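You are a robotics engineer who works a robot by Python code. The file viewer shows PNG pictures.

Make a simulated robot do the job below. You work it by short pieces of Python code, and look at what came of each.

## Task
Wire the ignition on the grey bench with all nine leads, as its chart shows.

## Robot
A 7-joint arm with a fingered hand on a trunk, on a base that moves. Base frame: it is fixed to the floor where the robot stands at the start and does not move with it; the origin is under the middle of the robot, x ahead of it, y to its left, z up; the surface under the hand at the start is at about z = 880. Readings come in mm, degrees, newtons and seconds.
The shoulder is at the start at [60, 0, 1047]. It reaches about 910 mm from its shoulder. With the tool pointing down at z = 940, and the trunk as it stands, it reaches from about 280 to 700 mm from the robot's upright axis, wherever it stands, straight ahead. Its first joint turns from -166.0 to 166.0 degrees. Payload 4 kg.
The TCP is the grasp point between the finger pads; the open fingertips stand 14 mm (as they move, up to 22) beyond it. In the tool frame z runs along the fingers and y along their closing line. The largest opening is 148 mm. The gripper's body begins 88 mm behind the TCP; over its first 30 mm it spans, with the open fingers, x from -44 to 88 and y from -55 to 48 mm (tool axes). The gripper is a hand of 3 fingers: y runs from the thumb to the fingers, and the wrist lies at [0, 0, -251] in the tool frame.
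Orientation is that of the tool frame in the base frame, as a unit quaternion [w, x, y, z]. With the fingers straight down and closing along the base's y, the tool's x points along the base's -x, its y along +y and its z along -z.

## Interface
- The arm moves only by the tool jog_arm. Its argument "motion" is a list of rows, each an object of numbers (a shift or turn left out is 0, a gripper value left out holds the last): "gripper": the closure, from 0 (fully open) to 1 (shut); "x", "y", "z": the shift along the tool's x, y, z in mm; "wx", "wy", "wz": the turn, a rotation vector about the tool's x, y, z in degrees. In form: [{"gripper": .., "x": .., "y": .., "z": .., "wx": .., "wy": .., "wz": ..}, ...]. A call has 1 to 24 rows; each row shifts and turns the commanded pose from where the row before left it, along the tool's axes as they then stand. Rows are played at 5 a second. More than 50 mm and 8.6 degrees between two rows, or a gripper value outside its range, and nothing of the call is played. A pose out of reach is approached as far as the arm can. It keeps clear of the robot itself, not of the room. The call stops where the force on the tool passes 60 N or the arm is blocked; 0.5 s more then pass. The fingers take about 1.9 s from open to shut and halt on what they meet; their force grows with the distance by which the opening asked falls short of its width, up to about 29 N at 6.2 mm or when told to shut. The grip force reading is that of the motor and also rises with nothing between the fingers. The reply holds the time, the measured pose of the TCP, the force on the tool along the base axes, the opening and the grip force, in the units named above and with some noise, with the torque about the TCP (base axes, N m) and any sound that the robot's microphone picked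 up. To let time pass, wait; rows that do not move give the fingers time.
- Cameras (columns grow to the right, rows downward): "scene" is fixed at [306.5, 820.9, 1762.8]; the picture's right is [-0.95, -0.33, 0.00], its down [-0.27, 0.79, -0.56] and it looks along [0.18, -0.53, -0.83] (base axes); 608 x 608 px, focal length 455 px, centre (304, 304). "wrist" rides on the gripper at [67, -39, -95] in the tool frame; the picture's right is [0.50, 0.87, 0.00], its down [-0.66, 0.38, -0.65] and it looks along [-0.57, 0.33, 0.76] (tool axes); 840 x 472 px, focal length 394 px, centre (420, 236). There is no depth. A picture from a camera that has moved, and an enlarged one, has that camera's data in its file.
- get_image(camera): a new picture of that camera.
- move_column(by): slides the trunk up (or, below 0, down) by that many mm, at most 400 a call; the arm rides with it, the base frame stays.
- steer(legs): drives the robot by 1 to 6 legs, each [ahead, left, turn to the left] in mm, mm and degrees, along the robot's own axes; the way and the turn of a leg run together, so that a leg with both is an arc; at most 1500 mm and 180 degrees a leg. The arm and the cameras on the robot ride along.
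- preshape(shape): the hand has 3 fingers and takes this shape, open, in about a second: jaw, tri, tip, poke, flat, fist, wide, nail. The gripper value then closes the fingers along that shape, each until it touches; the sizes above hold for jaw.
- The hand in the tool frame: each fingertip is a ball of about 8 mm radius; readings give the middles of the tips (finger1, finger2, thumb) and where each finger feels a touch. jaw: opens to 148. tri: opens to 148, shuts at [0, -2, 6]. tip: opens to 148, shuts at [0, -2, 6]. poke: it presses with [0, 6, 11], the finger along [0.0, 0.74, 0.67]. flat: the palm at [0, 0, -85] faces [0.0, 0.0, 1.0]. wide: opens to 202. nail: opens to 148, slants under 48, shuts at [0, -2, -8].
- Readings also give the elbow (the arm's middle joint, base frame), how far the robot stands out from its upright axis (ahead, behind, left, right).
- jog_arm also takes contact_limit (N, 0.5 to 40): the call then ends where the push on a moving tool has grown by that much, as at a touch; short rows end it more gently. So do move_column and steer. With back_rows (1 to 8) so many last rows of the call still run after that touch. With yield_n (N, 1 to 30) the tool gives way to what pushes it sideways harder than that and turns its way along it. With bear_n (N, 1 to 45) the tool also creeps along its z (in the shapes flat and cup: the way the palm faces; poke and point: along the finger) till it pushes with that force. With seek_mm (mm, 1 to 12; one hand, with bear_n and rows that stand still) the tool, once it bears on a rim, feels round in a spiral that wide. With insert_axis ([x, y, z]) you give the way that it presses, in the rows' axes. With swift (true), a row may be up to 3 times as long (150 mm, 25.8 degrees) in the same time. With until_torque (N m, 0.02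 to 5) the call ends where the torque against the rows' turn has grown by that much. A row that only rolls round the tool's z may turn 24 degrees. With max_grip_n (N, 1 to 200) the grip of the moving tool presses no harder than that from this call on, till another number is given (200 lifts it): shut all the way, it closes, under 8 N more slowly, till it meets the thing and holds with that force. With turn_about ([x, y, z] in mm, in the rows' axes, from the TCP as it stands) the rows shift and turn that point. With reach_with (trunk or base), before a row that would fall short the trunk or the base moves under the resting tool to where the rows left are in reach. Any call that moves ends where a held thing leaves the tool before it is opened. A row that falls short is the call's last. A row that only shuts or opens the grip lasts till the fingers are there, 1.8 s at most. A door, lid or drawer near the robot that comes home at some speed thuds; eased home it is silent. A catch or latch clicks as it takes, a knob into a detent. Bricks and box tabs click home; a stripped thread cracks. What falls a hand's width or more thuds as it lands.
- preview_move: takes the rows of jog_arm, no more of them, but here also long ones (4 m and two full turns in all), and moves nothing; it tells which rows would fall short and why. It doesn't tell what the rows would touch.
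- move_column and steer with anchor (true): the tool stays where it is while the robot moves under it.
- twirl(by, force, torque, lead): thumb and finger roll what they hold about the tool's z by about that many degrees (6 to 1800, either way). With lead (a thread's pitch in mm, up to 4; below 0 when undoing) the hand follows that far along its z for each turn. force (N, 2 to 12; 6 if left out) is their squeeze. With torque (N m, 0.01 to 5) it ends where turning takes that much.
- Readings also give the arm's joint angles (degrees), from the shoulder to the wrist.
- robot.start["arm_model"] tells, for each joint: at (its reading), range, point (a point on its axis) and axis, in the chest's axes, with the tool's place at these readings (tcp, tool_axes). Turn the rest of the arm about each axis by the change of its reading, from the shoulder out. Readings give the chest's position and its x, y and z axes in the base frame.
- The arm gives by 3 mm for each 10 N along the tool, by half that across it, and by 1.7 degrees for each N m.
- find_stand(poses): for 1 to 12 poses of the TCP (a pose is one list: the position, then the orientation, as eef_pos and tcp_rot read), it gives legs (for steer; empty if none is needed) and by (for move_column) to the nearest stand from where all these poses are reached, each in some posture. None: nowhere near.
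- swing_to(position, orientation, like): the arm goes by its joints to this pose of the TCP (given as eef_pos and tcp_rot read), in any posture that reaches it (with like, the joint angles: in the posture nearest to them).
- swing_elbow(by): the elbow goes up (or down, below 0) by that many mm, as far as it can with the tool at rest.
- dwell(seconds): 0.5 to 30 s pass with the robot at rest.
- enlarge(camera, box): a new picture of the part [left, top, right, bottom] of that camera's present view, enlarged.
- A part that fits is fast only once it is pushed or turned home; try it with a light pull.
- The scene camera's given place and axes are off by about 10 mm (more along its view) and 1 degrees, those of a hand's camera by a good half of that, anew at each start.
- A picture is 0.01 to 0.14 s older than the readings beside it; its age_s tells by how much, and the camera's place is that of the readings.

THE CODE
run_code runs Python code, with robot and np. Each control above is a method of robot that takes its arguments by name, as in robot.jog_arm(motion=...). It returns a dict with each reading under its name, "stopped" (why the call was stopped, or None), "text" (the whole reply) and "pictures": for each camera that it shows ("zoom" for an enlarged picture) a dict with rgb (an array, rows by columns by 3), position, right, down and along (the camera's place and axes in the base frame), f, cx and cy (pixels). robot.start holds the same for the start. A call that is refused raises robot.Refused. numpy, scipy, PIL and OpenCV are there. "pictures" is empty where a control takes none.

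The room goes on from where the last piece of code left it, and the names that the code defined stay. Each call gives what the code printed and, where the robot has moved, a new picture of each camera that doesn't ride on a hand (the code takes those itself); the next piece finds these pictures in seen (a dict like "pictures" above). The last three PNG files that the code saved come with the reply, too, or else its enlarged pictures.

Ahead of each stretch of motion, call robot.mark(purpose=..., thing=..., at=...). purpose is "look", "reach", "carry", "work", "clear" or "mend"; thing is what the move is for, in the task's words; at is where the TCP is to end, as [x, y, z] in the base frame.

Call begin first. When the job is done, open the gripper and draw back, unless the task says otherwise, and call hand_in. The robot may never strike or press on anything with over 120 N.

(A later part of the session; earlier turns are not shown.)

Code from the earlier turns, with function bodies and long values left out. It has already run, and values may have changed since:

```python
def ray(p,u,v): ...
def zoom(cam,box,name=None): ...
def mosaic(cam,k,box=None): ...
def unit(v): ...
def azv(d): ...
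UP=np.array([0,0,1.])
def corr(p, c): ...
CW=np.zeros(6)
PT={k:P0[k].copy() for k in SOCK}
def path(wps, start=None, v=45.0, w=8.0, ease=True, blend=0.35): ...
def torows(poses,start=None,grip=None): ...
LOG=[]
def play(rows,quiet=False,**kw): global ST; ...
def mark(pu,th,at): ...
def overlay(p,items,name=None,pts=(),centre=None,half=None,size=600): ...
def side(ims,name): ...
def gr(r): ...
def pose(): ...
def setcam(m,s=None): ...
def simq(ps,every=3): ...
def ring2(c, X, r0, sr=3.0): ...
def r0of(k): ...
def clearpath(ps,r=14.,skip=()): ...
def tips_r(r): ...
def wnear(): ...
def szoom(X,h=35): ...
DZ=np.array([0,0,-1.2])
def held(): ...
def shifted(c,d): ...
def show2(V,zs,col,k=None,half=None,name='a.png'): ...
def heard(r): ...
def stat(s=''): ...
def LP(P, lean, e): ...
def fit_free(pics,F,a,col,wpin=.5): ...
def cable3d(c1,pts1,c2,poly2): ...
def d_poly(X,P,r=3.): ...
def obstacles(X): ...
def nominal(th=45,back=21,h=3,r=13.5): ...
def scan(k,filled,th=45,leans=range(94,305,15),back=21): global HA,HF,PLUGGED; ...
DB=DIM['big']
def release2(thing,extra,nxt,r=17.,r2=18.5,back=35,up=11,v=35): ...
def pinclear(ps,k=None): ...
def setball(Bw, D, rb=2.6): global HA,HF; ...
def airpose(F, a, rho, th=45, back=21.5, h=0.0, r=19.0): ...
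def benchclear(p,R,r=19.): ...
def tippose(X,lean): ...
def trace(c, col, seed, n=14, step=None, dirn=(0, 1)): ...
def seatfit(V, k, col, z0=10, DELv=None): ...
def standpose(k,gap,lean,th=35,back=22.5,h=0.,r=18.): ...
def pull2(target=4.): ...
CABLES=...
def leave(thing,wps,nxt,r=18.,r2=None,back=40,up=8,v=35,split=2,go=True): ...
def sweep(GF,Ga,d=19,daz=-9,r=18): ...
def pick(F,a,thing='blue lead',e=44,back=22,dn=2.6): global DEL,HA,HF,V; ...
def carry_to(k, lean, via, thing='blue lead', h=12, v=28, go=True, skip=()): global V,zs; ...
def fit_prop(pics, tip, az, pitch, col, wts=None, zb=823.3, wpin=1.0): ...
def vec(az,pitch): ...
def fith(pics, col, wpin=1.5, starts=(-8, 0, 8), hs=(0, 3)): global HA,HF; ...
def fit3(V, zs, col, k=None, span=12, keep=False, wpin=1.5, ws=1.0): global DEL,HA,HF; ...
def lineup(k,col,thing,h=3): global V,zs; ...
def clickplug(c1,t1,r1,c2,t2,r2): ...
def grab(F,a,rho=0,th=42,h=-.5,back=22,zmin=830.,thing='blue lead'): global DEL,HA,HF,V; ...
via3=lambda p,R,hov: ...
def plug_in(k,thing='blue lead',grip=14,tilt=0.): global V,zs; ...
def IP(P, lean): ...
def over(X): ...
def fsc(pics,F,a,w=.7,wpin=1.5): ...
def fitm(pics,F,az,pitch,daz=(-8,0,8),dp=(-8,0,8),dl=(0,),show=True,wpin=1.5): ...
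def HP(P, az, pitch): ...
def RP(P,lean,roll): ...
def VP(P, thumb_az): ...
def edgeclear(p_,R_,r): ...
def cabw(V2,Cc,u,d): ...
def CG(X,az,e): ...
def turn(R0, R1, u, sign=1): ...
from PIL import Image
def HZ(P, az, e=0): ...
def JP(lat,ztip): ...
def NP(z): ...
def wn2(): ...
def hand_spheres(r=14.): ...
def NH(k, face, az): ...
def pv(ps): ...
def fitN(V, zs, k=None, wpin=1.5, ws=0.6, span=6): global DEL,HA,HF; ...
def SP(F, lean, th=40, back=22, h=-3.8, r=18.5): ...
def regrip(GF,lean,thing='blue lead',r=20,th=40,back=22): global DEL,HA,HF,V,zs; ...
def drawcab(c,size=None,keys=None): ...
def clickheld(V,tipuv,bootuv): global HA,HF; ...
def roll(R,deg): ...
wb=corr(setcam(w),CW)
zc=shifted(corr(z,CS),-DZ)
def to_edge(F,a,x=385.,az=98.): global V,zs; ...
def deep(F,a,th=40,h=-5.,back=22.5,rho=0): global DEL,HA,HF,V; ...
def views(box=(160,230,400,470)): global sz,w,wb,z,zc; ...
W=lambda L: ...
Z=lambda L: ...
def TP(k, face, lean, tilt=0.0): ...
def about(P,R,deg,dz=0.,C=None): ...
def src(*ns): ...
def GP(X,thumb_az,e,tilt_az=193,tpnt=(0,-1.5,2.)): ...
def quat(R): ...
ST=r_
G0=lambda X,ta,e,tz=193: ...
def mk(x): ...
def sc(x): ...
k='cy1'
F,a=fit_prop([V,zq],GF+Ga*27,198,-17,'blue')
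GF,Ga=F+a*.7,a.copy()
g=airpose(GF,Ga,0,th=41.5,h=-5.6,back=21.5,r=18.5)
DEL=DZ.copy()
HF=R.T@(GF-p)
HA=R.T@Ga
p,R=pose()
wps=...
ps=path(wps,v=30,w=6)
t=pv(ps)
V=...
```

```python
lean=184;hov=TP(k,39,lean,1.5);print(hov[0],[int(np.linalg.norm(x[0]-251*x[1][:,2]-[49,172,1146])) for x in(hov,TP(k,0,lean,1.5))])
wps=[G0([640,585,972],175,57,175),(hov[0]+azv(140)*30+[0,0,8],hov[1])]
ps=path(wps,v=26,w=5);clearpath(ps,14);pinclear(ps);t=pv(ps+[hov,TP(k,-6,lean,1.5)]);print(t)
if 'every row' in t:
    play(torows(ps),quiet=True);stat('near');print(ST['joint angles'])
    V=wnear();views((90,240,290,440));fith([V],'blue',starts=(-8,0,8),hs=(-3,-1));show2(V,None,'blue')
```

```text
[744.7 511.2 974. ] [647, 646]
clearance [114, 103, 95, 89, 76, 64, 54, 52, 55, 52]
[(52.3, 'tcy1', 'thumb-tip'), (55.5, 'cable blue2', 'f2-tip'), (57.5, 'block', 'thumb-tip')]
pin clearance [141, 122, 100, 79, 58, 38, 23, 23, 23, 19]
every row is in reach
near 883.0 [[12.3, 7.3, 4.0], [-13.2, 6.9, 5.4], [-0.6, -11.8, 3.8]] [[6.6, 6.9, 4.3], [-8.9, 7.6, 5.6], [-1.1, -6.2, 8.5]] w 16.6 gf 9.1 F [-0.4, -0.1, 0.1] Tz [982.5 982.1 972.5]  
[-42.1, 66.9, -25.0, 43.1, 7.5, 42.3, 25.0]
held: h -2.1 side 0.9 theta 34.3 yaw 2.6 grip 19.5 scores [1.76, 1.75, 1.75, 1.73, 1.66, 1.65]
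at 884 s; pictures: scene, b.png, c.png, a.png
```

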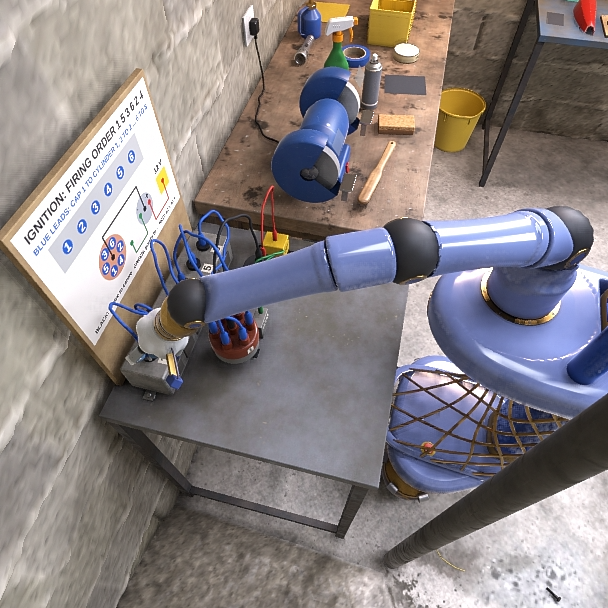

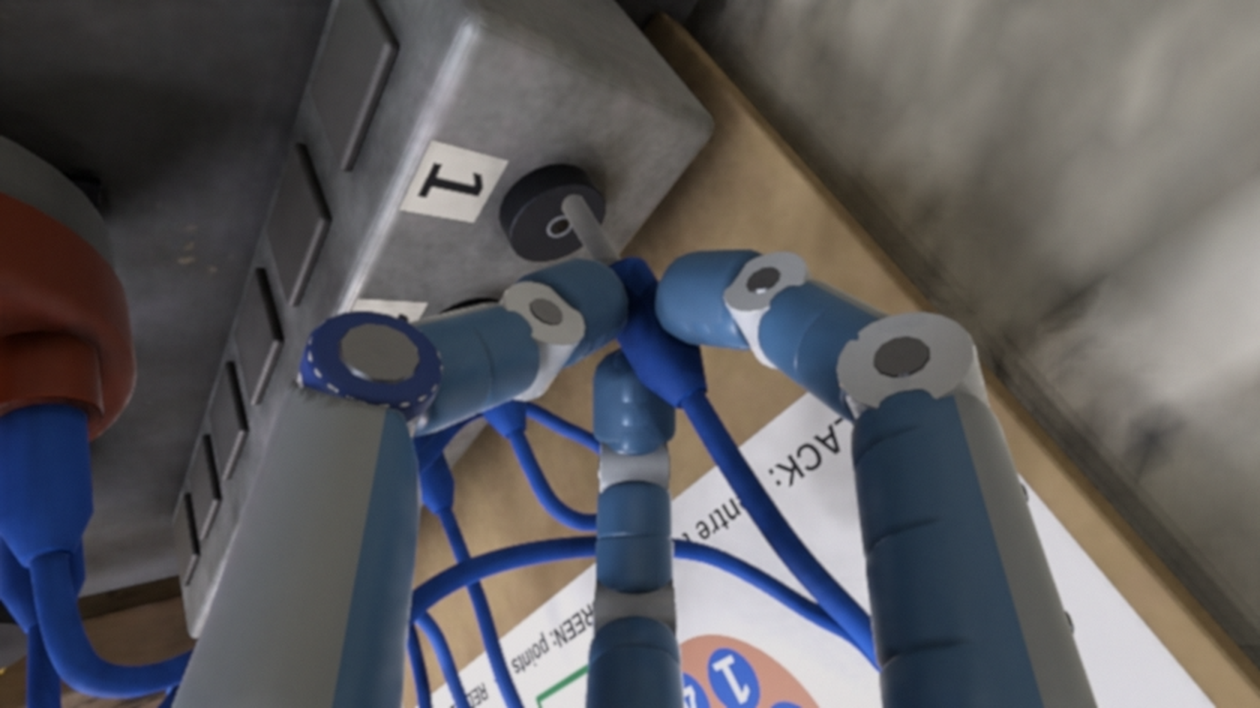

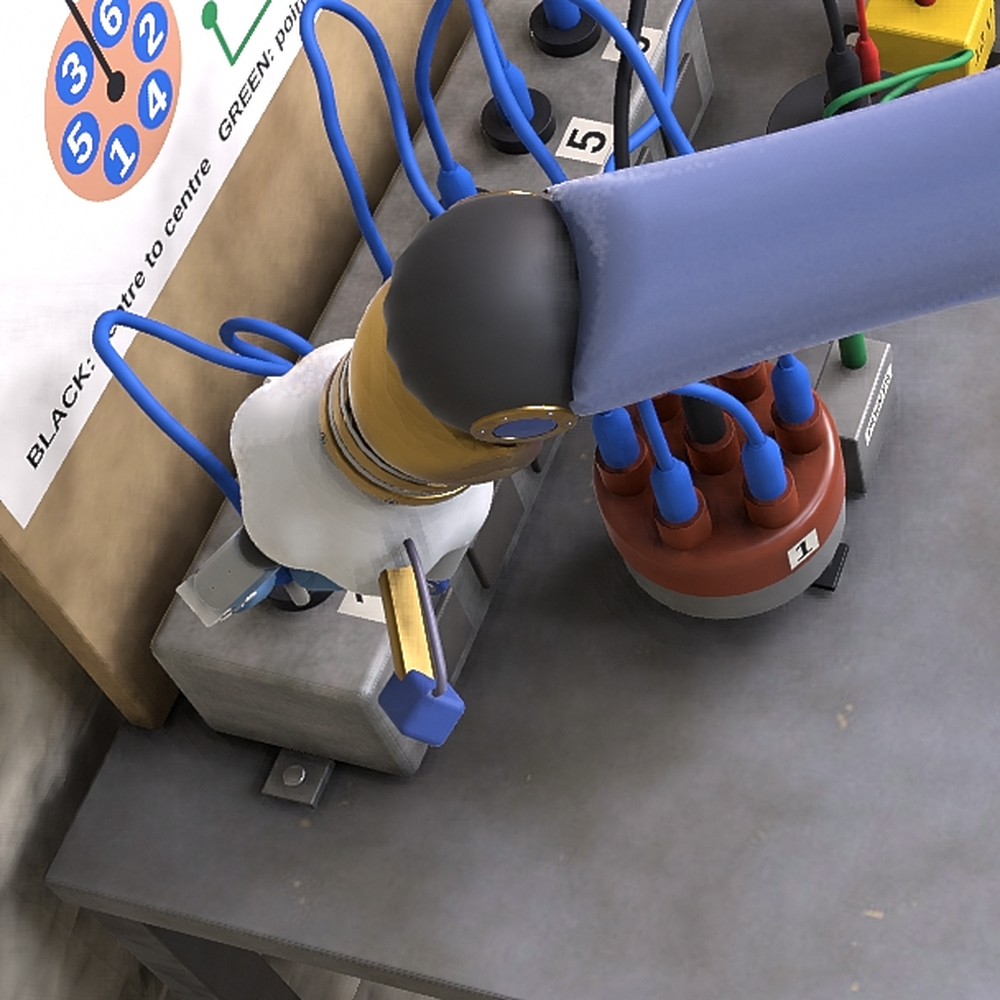

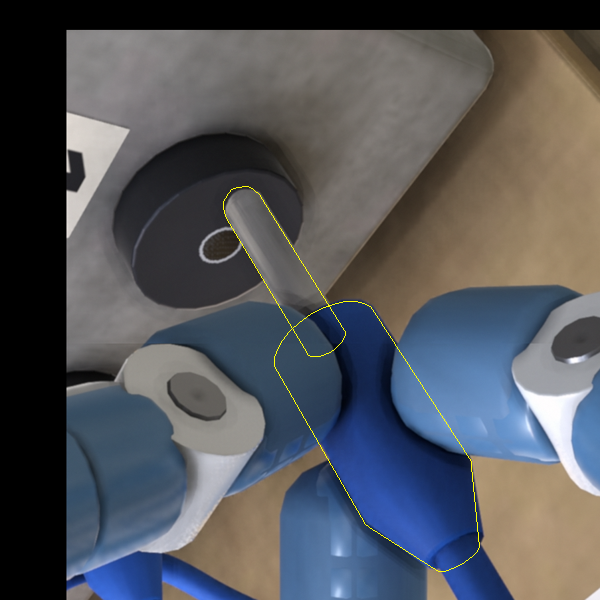

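```python
HF0,HA0=HF.copy(),HA.copy();zs=szoom(held()[0]-[0,0,10],25);fit3(V,zs,'blue',None,span=3);show2(V,zs,'blue',name='b.png')
if np.linalg.norm(HF+HA*30-HF0-HA0*30)<4:
    hov=TP(k,38,lean,1.);ps=path([hov],v=9,w=3);t=pv(ps+[TP(k,-6,lean,1.)]);print(t)
    if 'every row' in t:
        play(torows(ps),quiet=True);stat('hover')
        V=wnear();zs=szoom(held()[0]-[0,0,10],25);HF0,HA0=HF.copy(),HA.copy();fit3(V,zs,'blue',k,span=3);show2(V,zs,'blue',k);Image.fromarray(V['rgb']).save('c.png')
```

```text
fit: change [-0.4, 0.5, 0.3, 0.3, 0.6, 0.1] scores [2.2300000190734863, 1.5399999618530273] [3.76] theta 33.7 grip 19.9 off [0.4, -1.3, -0.9] DEL [ 0.1 -0.1 -1.3] | tip [730.9 533.5 931.2] tilt [0.3, 0.7]
every row is in reach
hover 885.6 [[12.3, 7.3, 4.0], [-13.2, 6.9, 5.4], [-0.6, -11.8, 3.8]] [[6.9, 5.6, 3.3], [-8.2, 8.3, 4.3], [-0.8, -6.2, 8.4]] w 16.6 gf 9.5 F [0.6, -0.9, 0.4] Tz [973.3 973.4 963.4]  
cy1 ring 0.94 [ 0.4 -2.4  0. ]
fit: change [0.1, -0.1, -0.3, 3.2, -4.1, -0.4] scores [1.659999966621399, 1.0700000524520874] [2.71, 2.43] theta 38.1 grip 19.6 off [0.5, -1.4, -1.0] DEL [ 0.1  2.1 -1.7] | tip [-5.8  3.1  7.5] tilt [-3.6, 2.2]
at 886 s; pictures: scene, b.png, a.png, c.png
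```

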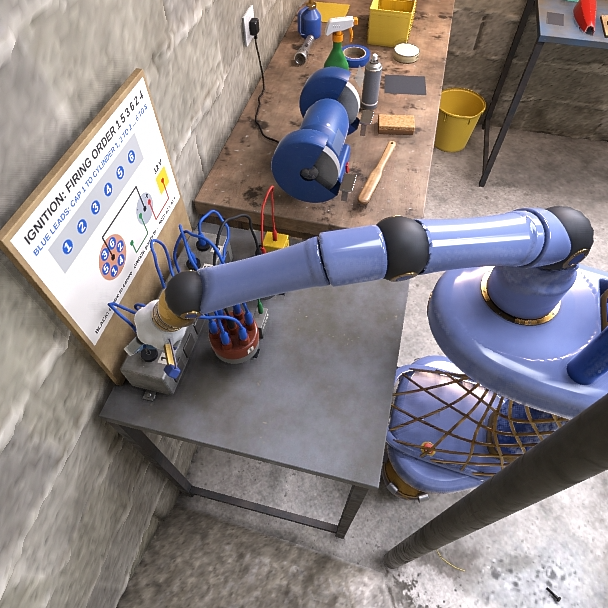

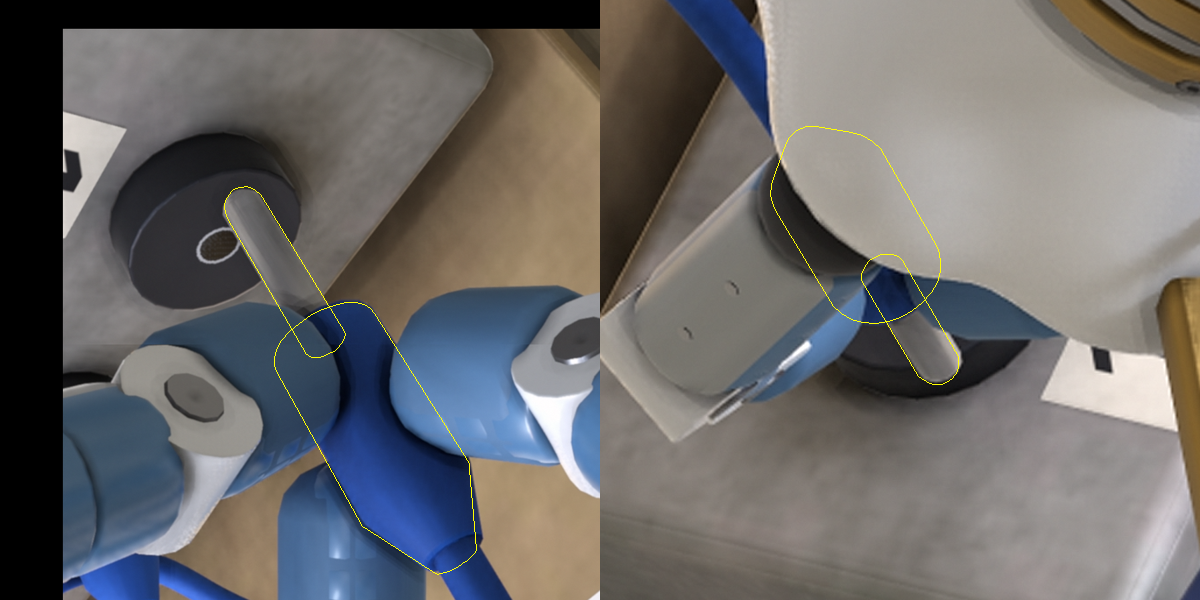

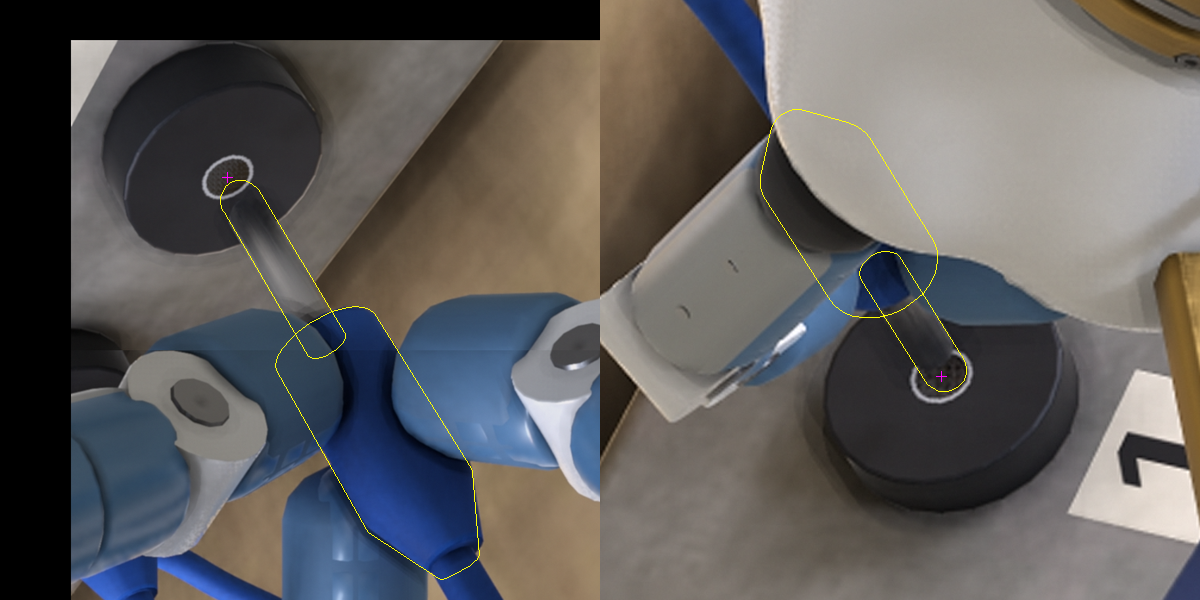

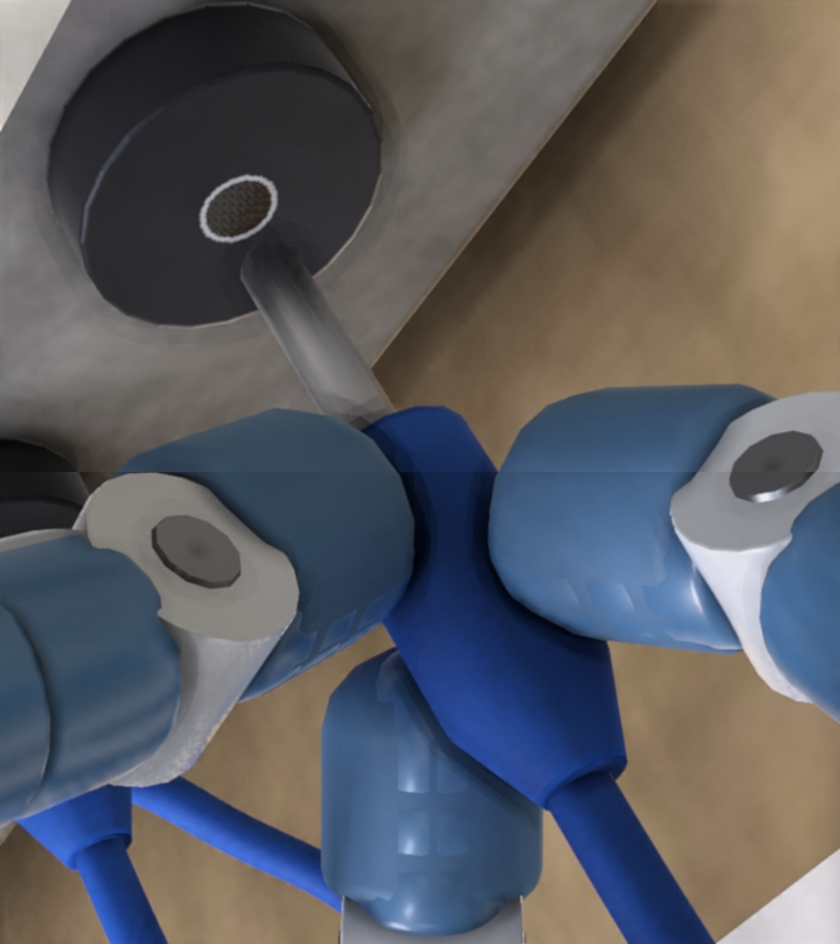

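```python
HF,HA=HF0.copy(),HA0.copy();F,a=held();print(F+a*30-PT[k],np.degrees(a[:2]),DEL);show2(V,zs,'blue',k)
z3=szoom(PT[k]+[0,0,10],12);z3b=dict(z3);z3b['rgb']=np.clip((z3['rgb']/255.)**.55*255,0,255).astype(np.uint8);side([overlay(z3b,[],pts=[PT[k]],centre=PT[k]+[0,0,10],half=20),overlay(z3b,[(F,a,DB)],pts=[PT[k]],centre=PT[k]+[0,0,10],half=20)],'c.png')
print(unit(PT[k]-V['position']))
```

```text
[-1.7  0.9  7.1] [ 0.9 -0.2] [ 0.1  2.1 -1.7]
[ 0.7 -0.4 -0.7]
at 886 s; pictures: a.png, c.png
```

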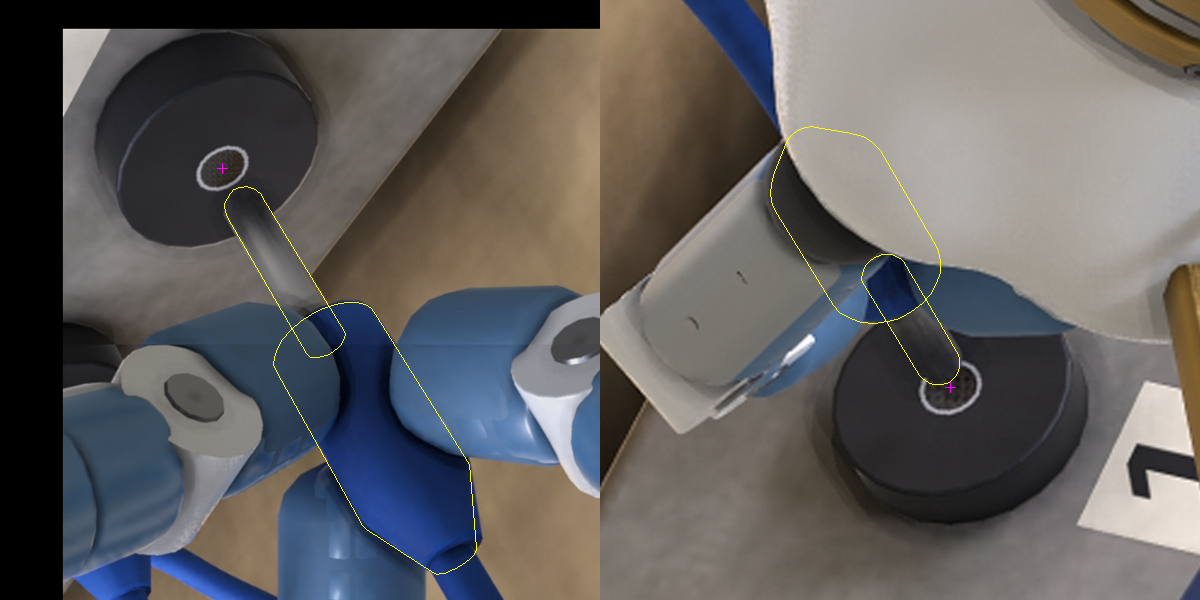

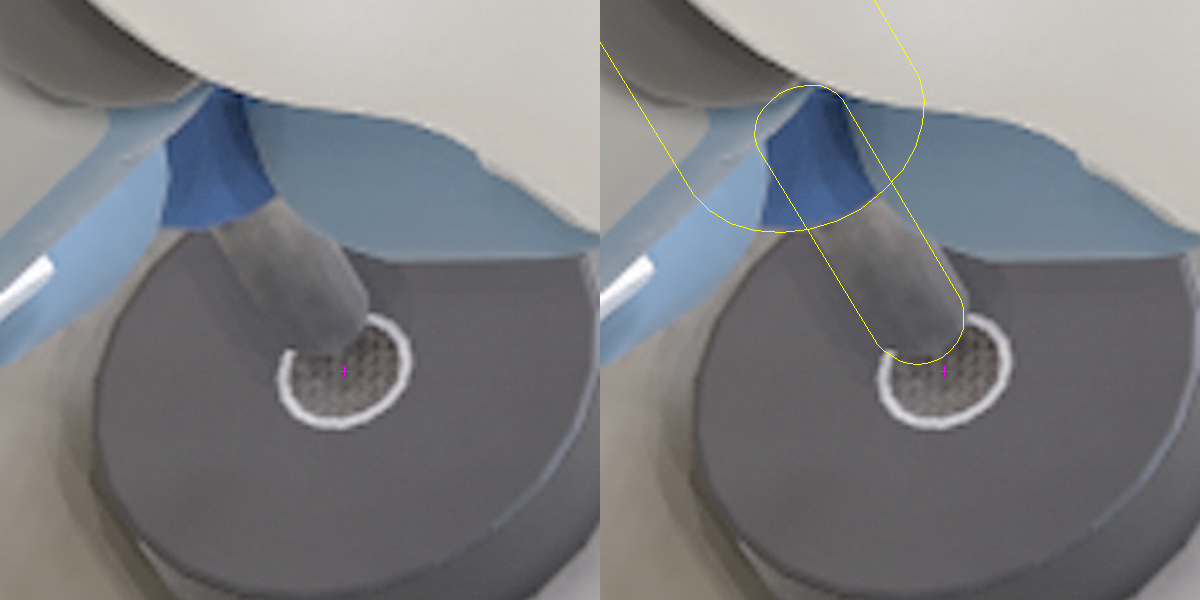

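```python
DEL=DEL+[0,-.3,0];ok=plug_in('cy1',tilt=0.);print(ok,ST['joint angles']);views((90,240,290,440))
```

```text
tip from hole [ -0.7   0.2 -11. ] [0.2, 1.4, 3.4] 
  down 19.3 F [1.2, 0.7, 10.1] gf 13.9  
  down 21.8 F [-0.8, -1.0, 11.4] gf 14.0 heard: snap 
 890.2 [[11.9, 6.8, 4.8], [-13.0, 6.5, 4.8], [0.4, -8.7, 3.1]] [[6.7, 6.6, 4.9], [-7.8, 7.5, 5.3], [-1.3, -3.1, 6.3]] w 14.5 gf 14.0 F [-0.8, -1.0, 11.4] Tz [932.5 933.7 925.7]  heard: snap
  pull: up 3.1 F [0.7, 0.4, -2.6] [1.19, 0.56, -1.59]  
  more pull [1.6, 0.8, -3.5] [2.29, 0.7, -3.03]
True [-39.0, 72.3, -24.2, 40.4, 7.3, 38.9, 23.7]
at 892 s; pictures: scene, a.png, b.png, c.png
```

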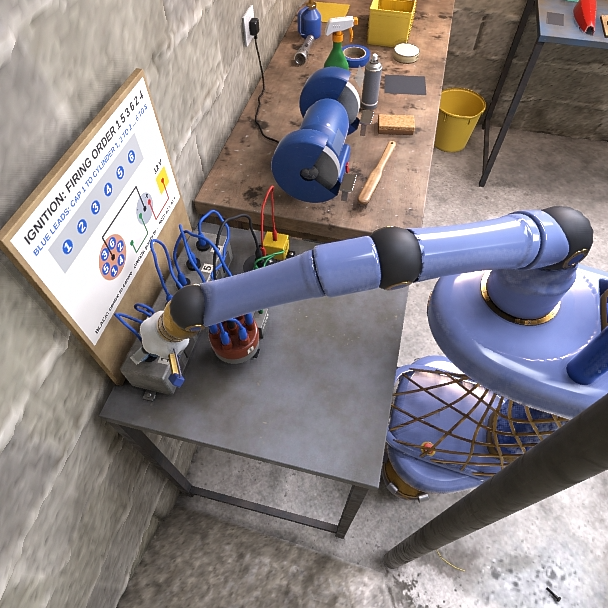

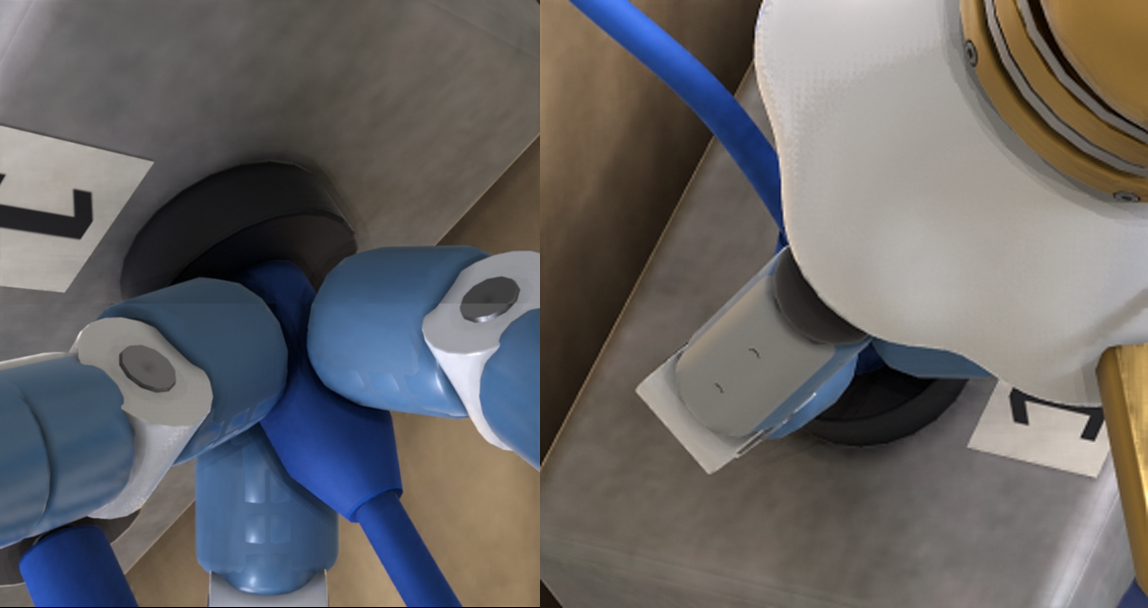

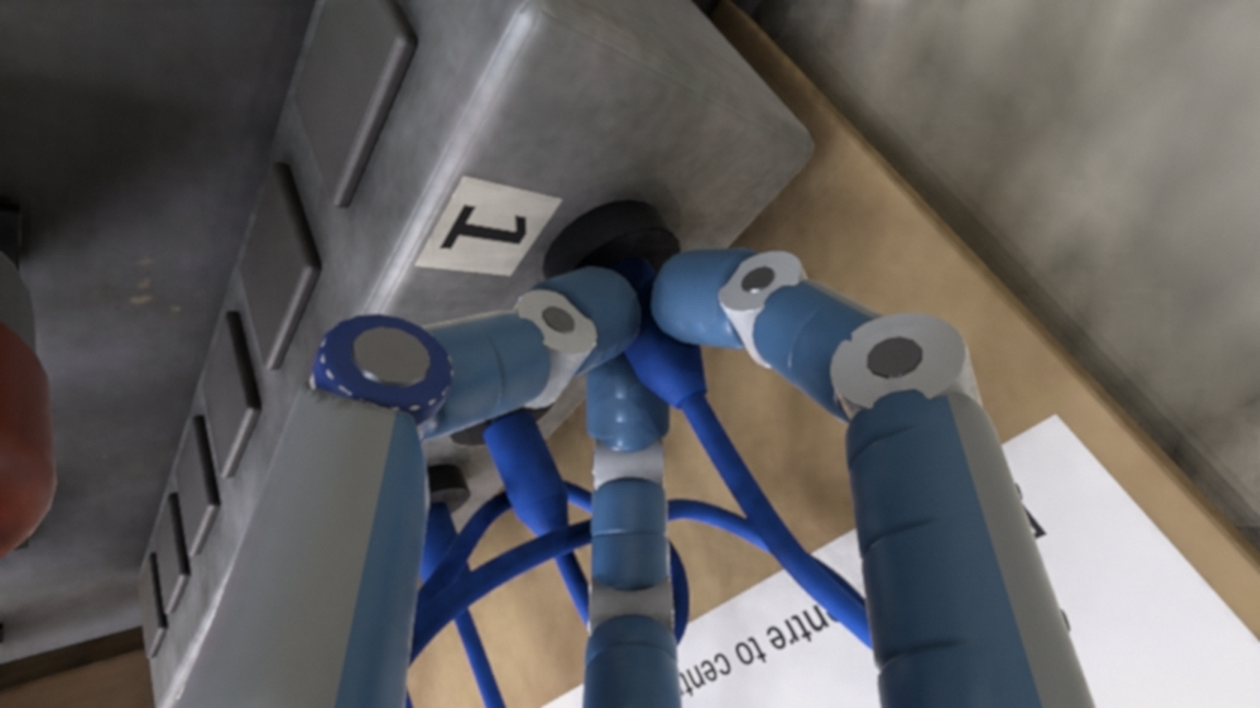

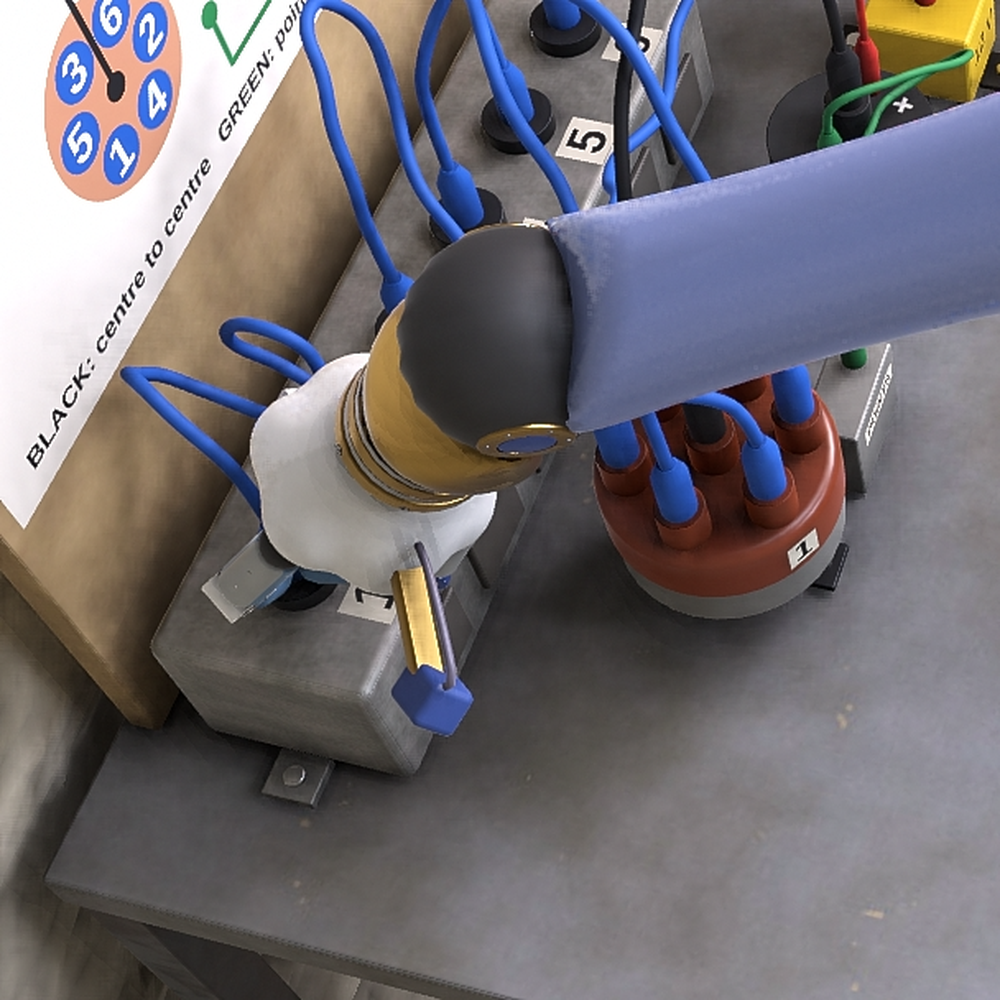

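```python
V=wnear();X,s=ring2(V,PT[k]-DEL,r0of(k),4.) if False else (None,None)
seatfit(V,'cy1','blue');print(pose()[0],[ (L['clock'],L['eef_pos'][2],L['force'][2]) for L in LOG[-6:]])
za=zoom('wrist',[385,135,475,205]);Image.fromarray(np.clip((za['rgb']/255.)**.6*255,0,255).astype(np.uint8)).save('a.png')
side([overlay(shifted(V,DEL),[(PT[k]+[0,0,h],-UP,DB)],pts=[PT[k]],centre=PT[k]+[0,0,10],half=30) for h in(0,2)],'b.png')
```

```text
face above socket -0.25 score 0.38
[743.6 510.3 936. ] [(885.6, 973.0, 0.4), (887.5, 955.0, 3.4), (889.5, 936.1, 10.1), (890.2, 933.6, 11.4), (891.6, 934.8, -2.6), (892.3, 934.9, -3.5)]
at 892 s; pictures: a.png, b.png
```

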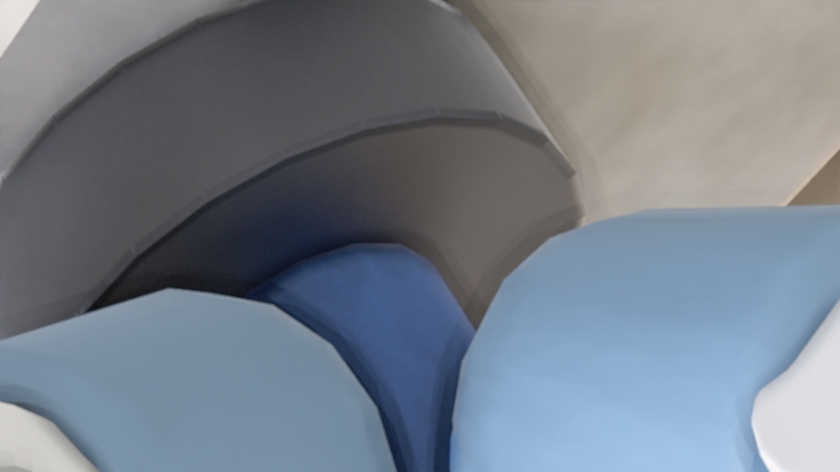

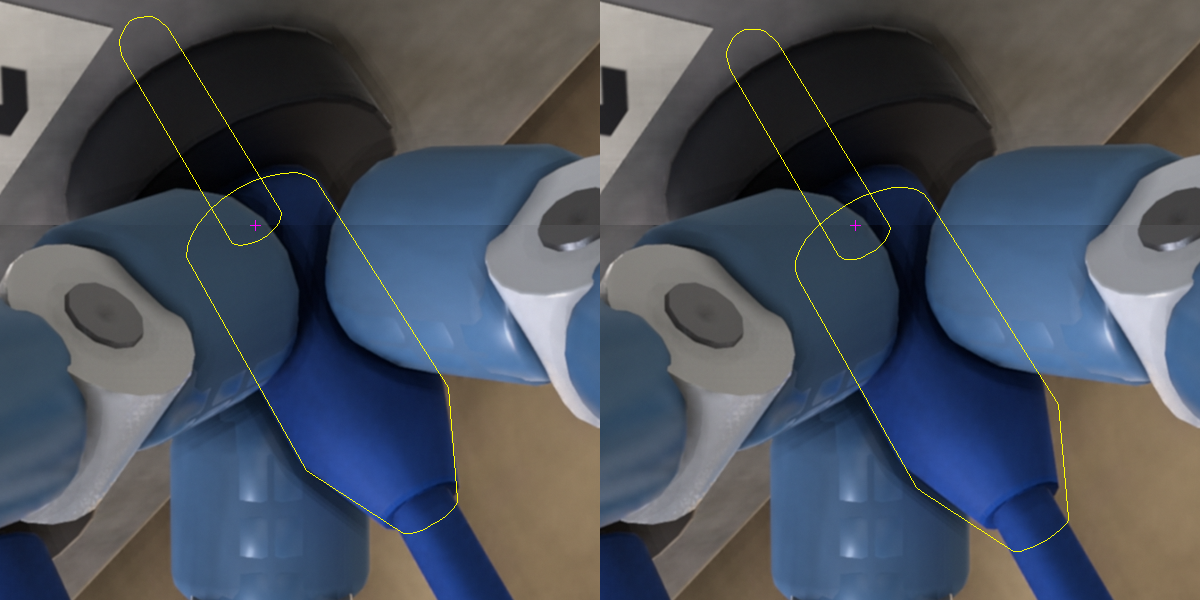

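```python
p,R=pose();r_=play(torows([(p+[0,0,2.5],R)])+[dict(),dict()],quiet=True);print('more pull',r_['force'],r_.get('mean force'),r_['eef_pos'],heard(r_))
V=wnear();seatfit(V,'cy1','blue');views((90,240,290,440))
A=cable3d(wb,W([(695,400),(740,480),(790,555),(860,625)]),zc,Z([(258,510),(235,470),(180,425),(130,378)]))
B=cable3d(wb,W([(760,545),(720,520),(680,511)]),zc,Z([(130,372),(170,378),(215,397),(262,410)]))
for u in W([(590,533),(530,552),(470,590),(420,635)]):
    o,d=ray(wb,*u);print([(o+d*t).round().tolist() for t in(110,130,150,170)])
Vb=corr(setcam(mosaic('wrist',3,[240,236,640,472])),CW);Image.fromarray(Vb['rgb']).save('a.png');print(Vb['rgb'].shape)
```

```text
more pull [0.5, 0.0, -8.7] [0.52, -0.2, -8.37] [744.7, 512.1, 936.6] 
face above socket -1.0 score 0.29
[826.4 471.6 925.4] 0.0
[757.6 509.3 970.4] 0.0
[750.8 514.  988.5] 0.0
[ 771.9  508.2 1006.8] 0.0
[804.4 477.6 981.1] 0.1
[797.6 473.9 969.7] 0.1
[785.6 471.2 963. ] 0.2
[[720.0, 499.0, 970.0], [734.0, 485.0, 966.0], [748.0, 471.0, 962.0], [762.0, 458.0, 958.0]]
[[712.0, 492.0, 968.0], [724.0, 477.0, 964.0], [737.0, 462.0, 960.0], [749.0, 447.0, 956.0]]
[[703.0, 485.0, 969.0], [714.0, 468.0, 965.0], [725.0, 452.0, 962.0], [736.0, 436.0, 958.0]]
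[[695.0, 479.0, 972.0], [705.0, 462.0, 969.0], [714.0, 445.0, 966.0], [724.0, 428.0, 963.0]]
tile off (-0.30000000000001137, 5.684341886080802e-14, 0.9995767733197901)
(944, 1680, 3)
at 893 s; pictures: scene, b.png, c.png, a.png
```

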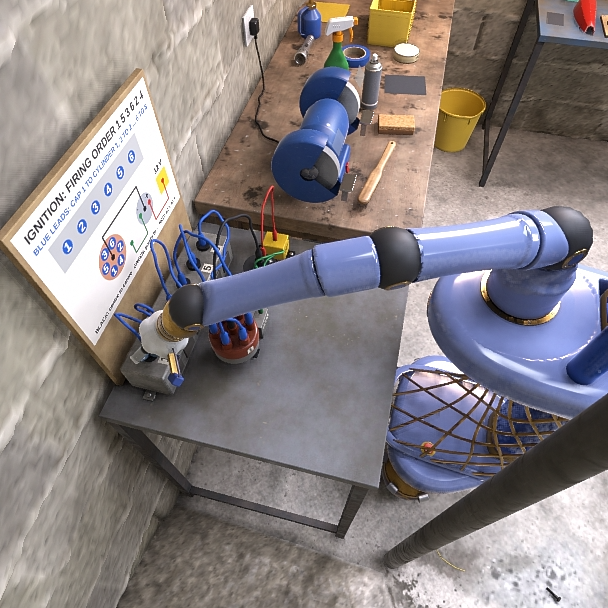

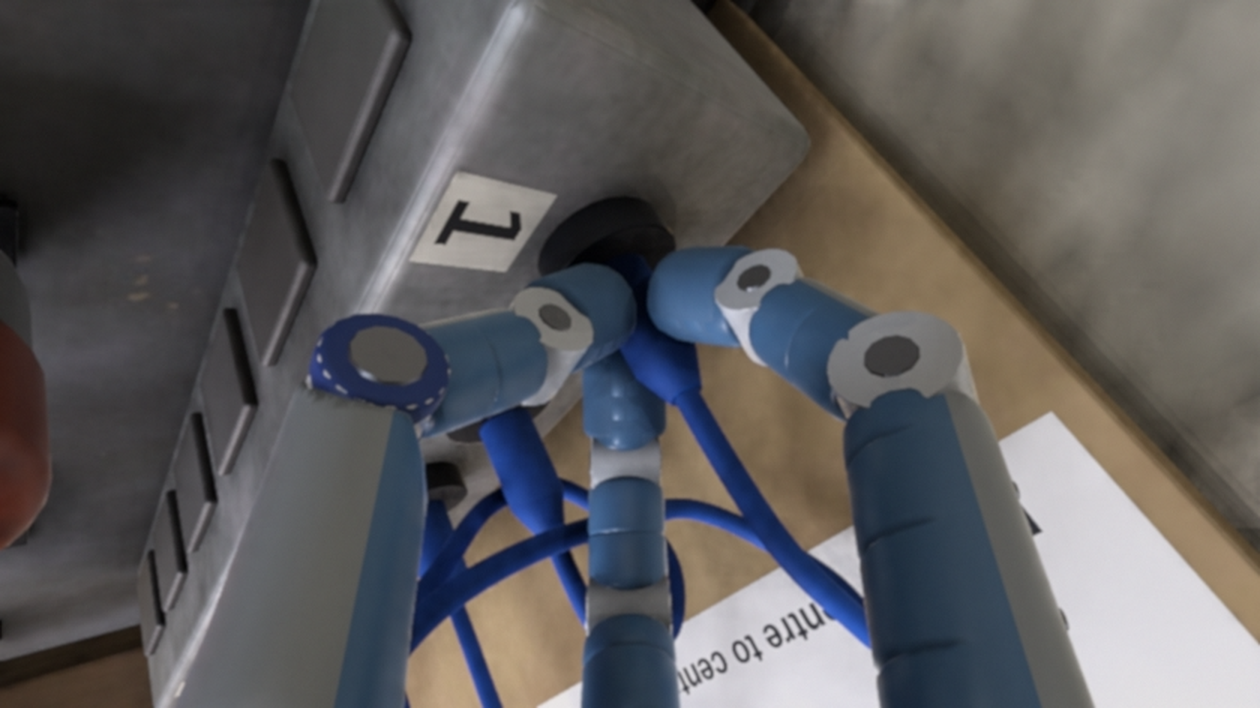

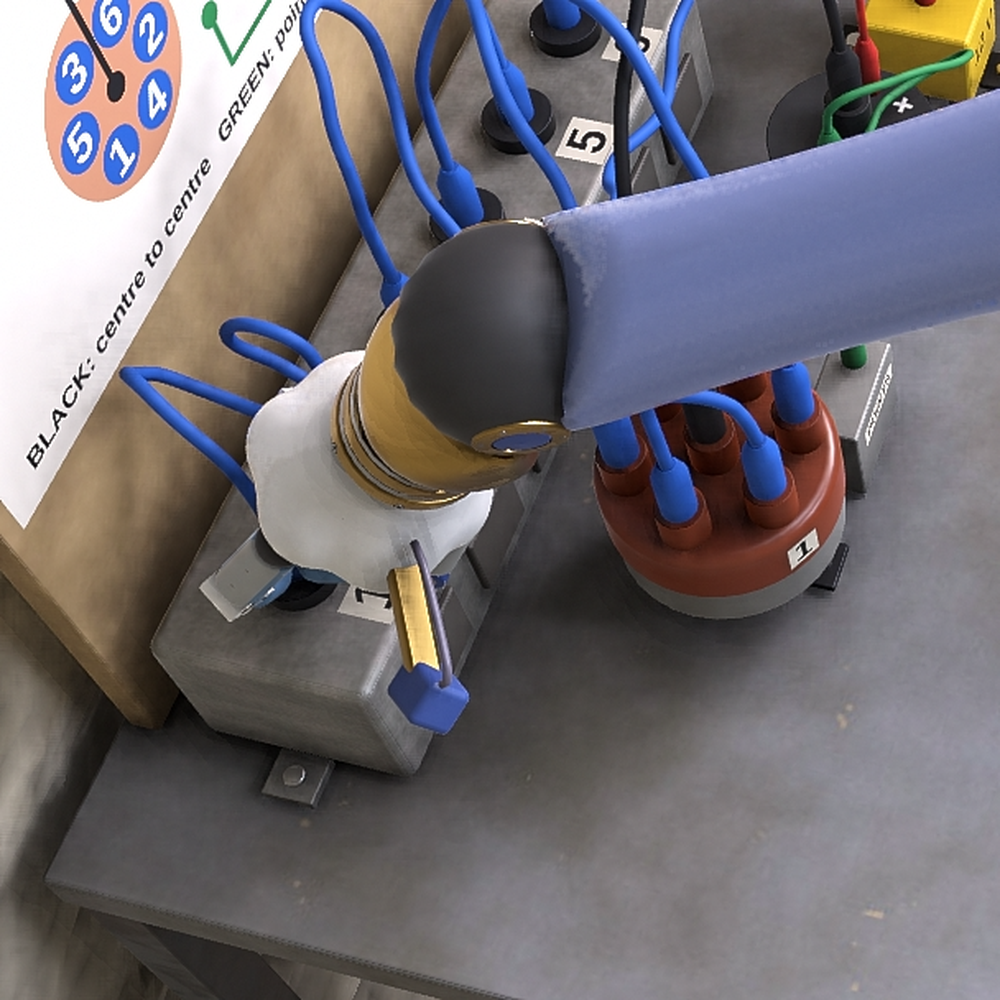

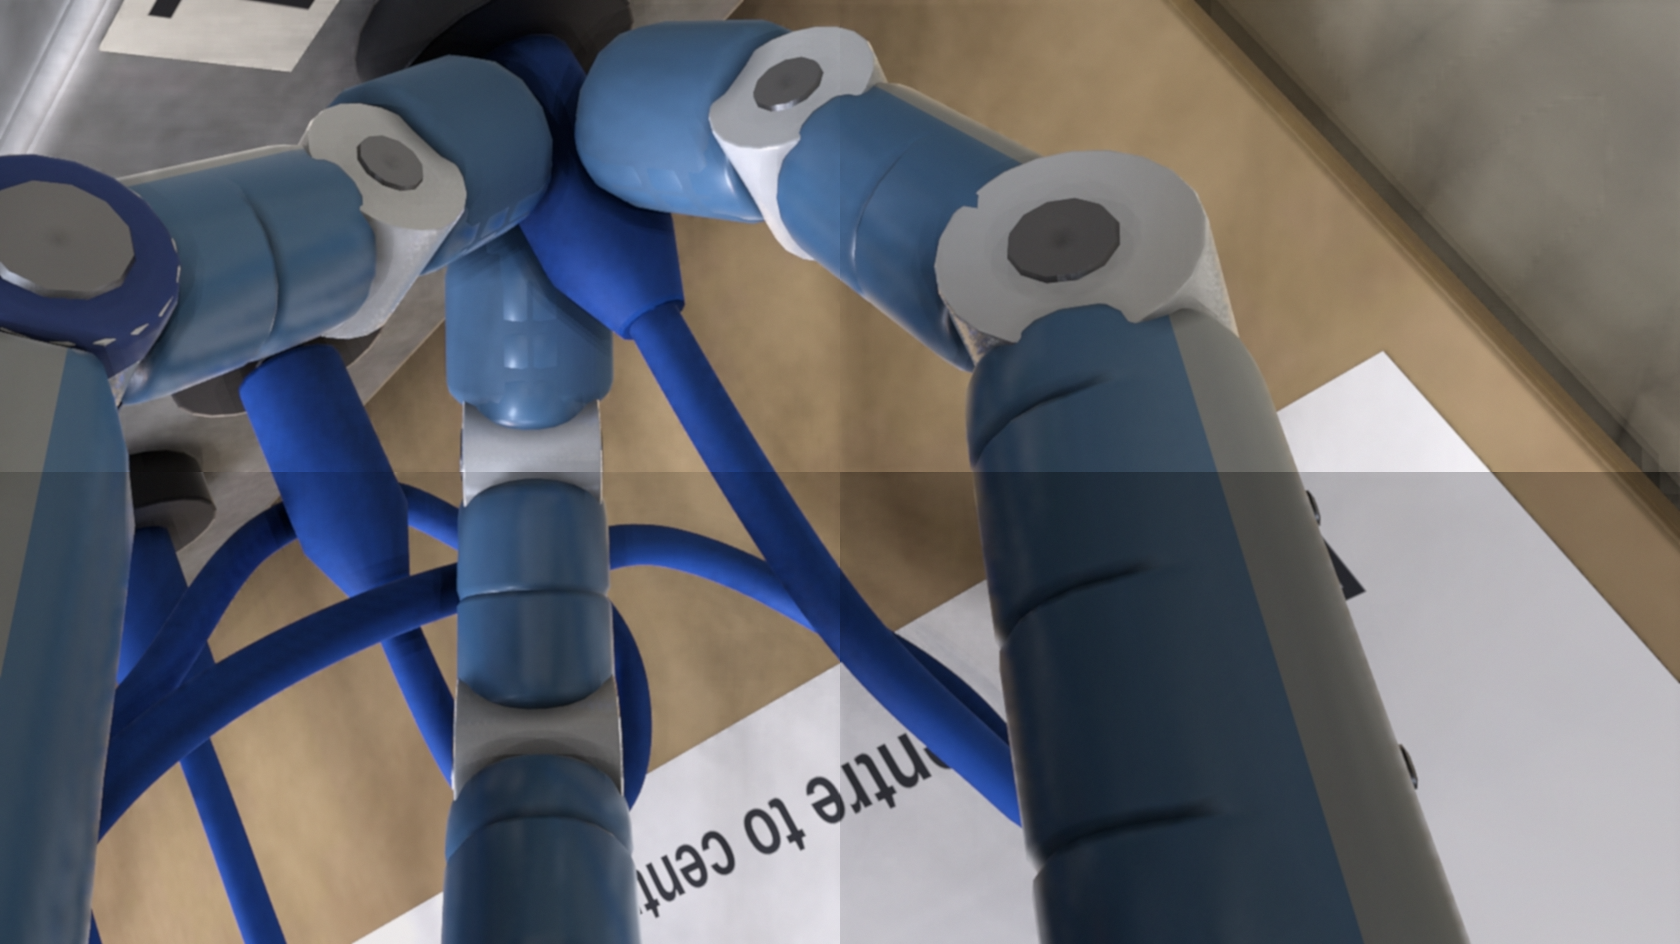

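```python
CABLES['blue1']=[[575,421,962],[578,425,990],[600,448,1005],[650,455,1000],[700,455,975],[725,460,963],[748,468,961],[786,471,963],[804,478,981],[800,495,1010],[772,508,1007],[754,513,980],[752,513,953]]
p,R=pose()
ps=[(p+[0,0,-1.],R),(p+[0,0,-1.5],R),(p+azv(184)*3+[0,0,-1],R),(p+azv(180)*12+[0,0,0],R),(p+azv(172)*28+[0,0,2],R),(p+azv(166)*46+[0,0,4],R),(p+azv(163)*58+[0,0,5],R),(p+azv(162)*62+[0,0,5],R)]
clearpath(ps,17.5,skip=('plug cy1','tcy1'))
mark('clear','blue lead',ps[-1][0]);r_=play(torows(ps,grip=gr(18)),quiet=True);stat('left');print(pose()[0]);views((90,240,290,440))
```

```text
clearance [-1, -1, -1, 1, 9, 17, 21, 22]
[(-1.4, 'cable blue1', 'f2-mid'), (8.1, 'block', 'thumb-tip'), (14.7, 'cable blue2', 'f2-mid')]
left 895.1 [[15.9, 9.2, 6.0], [-16.4, 8.4, 6.2], [-0.1, -18.3, 6.3]] [None, None, None] w 21.2 gf 0.0 F [0.1, -0.1, -0.4] Tz [946.5 947.7 931.6]  
[683.  531.8 947.1]
at 895 s; pictures: scene, b.png, c.png
```

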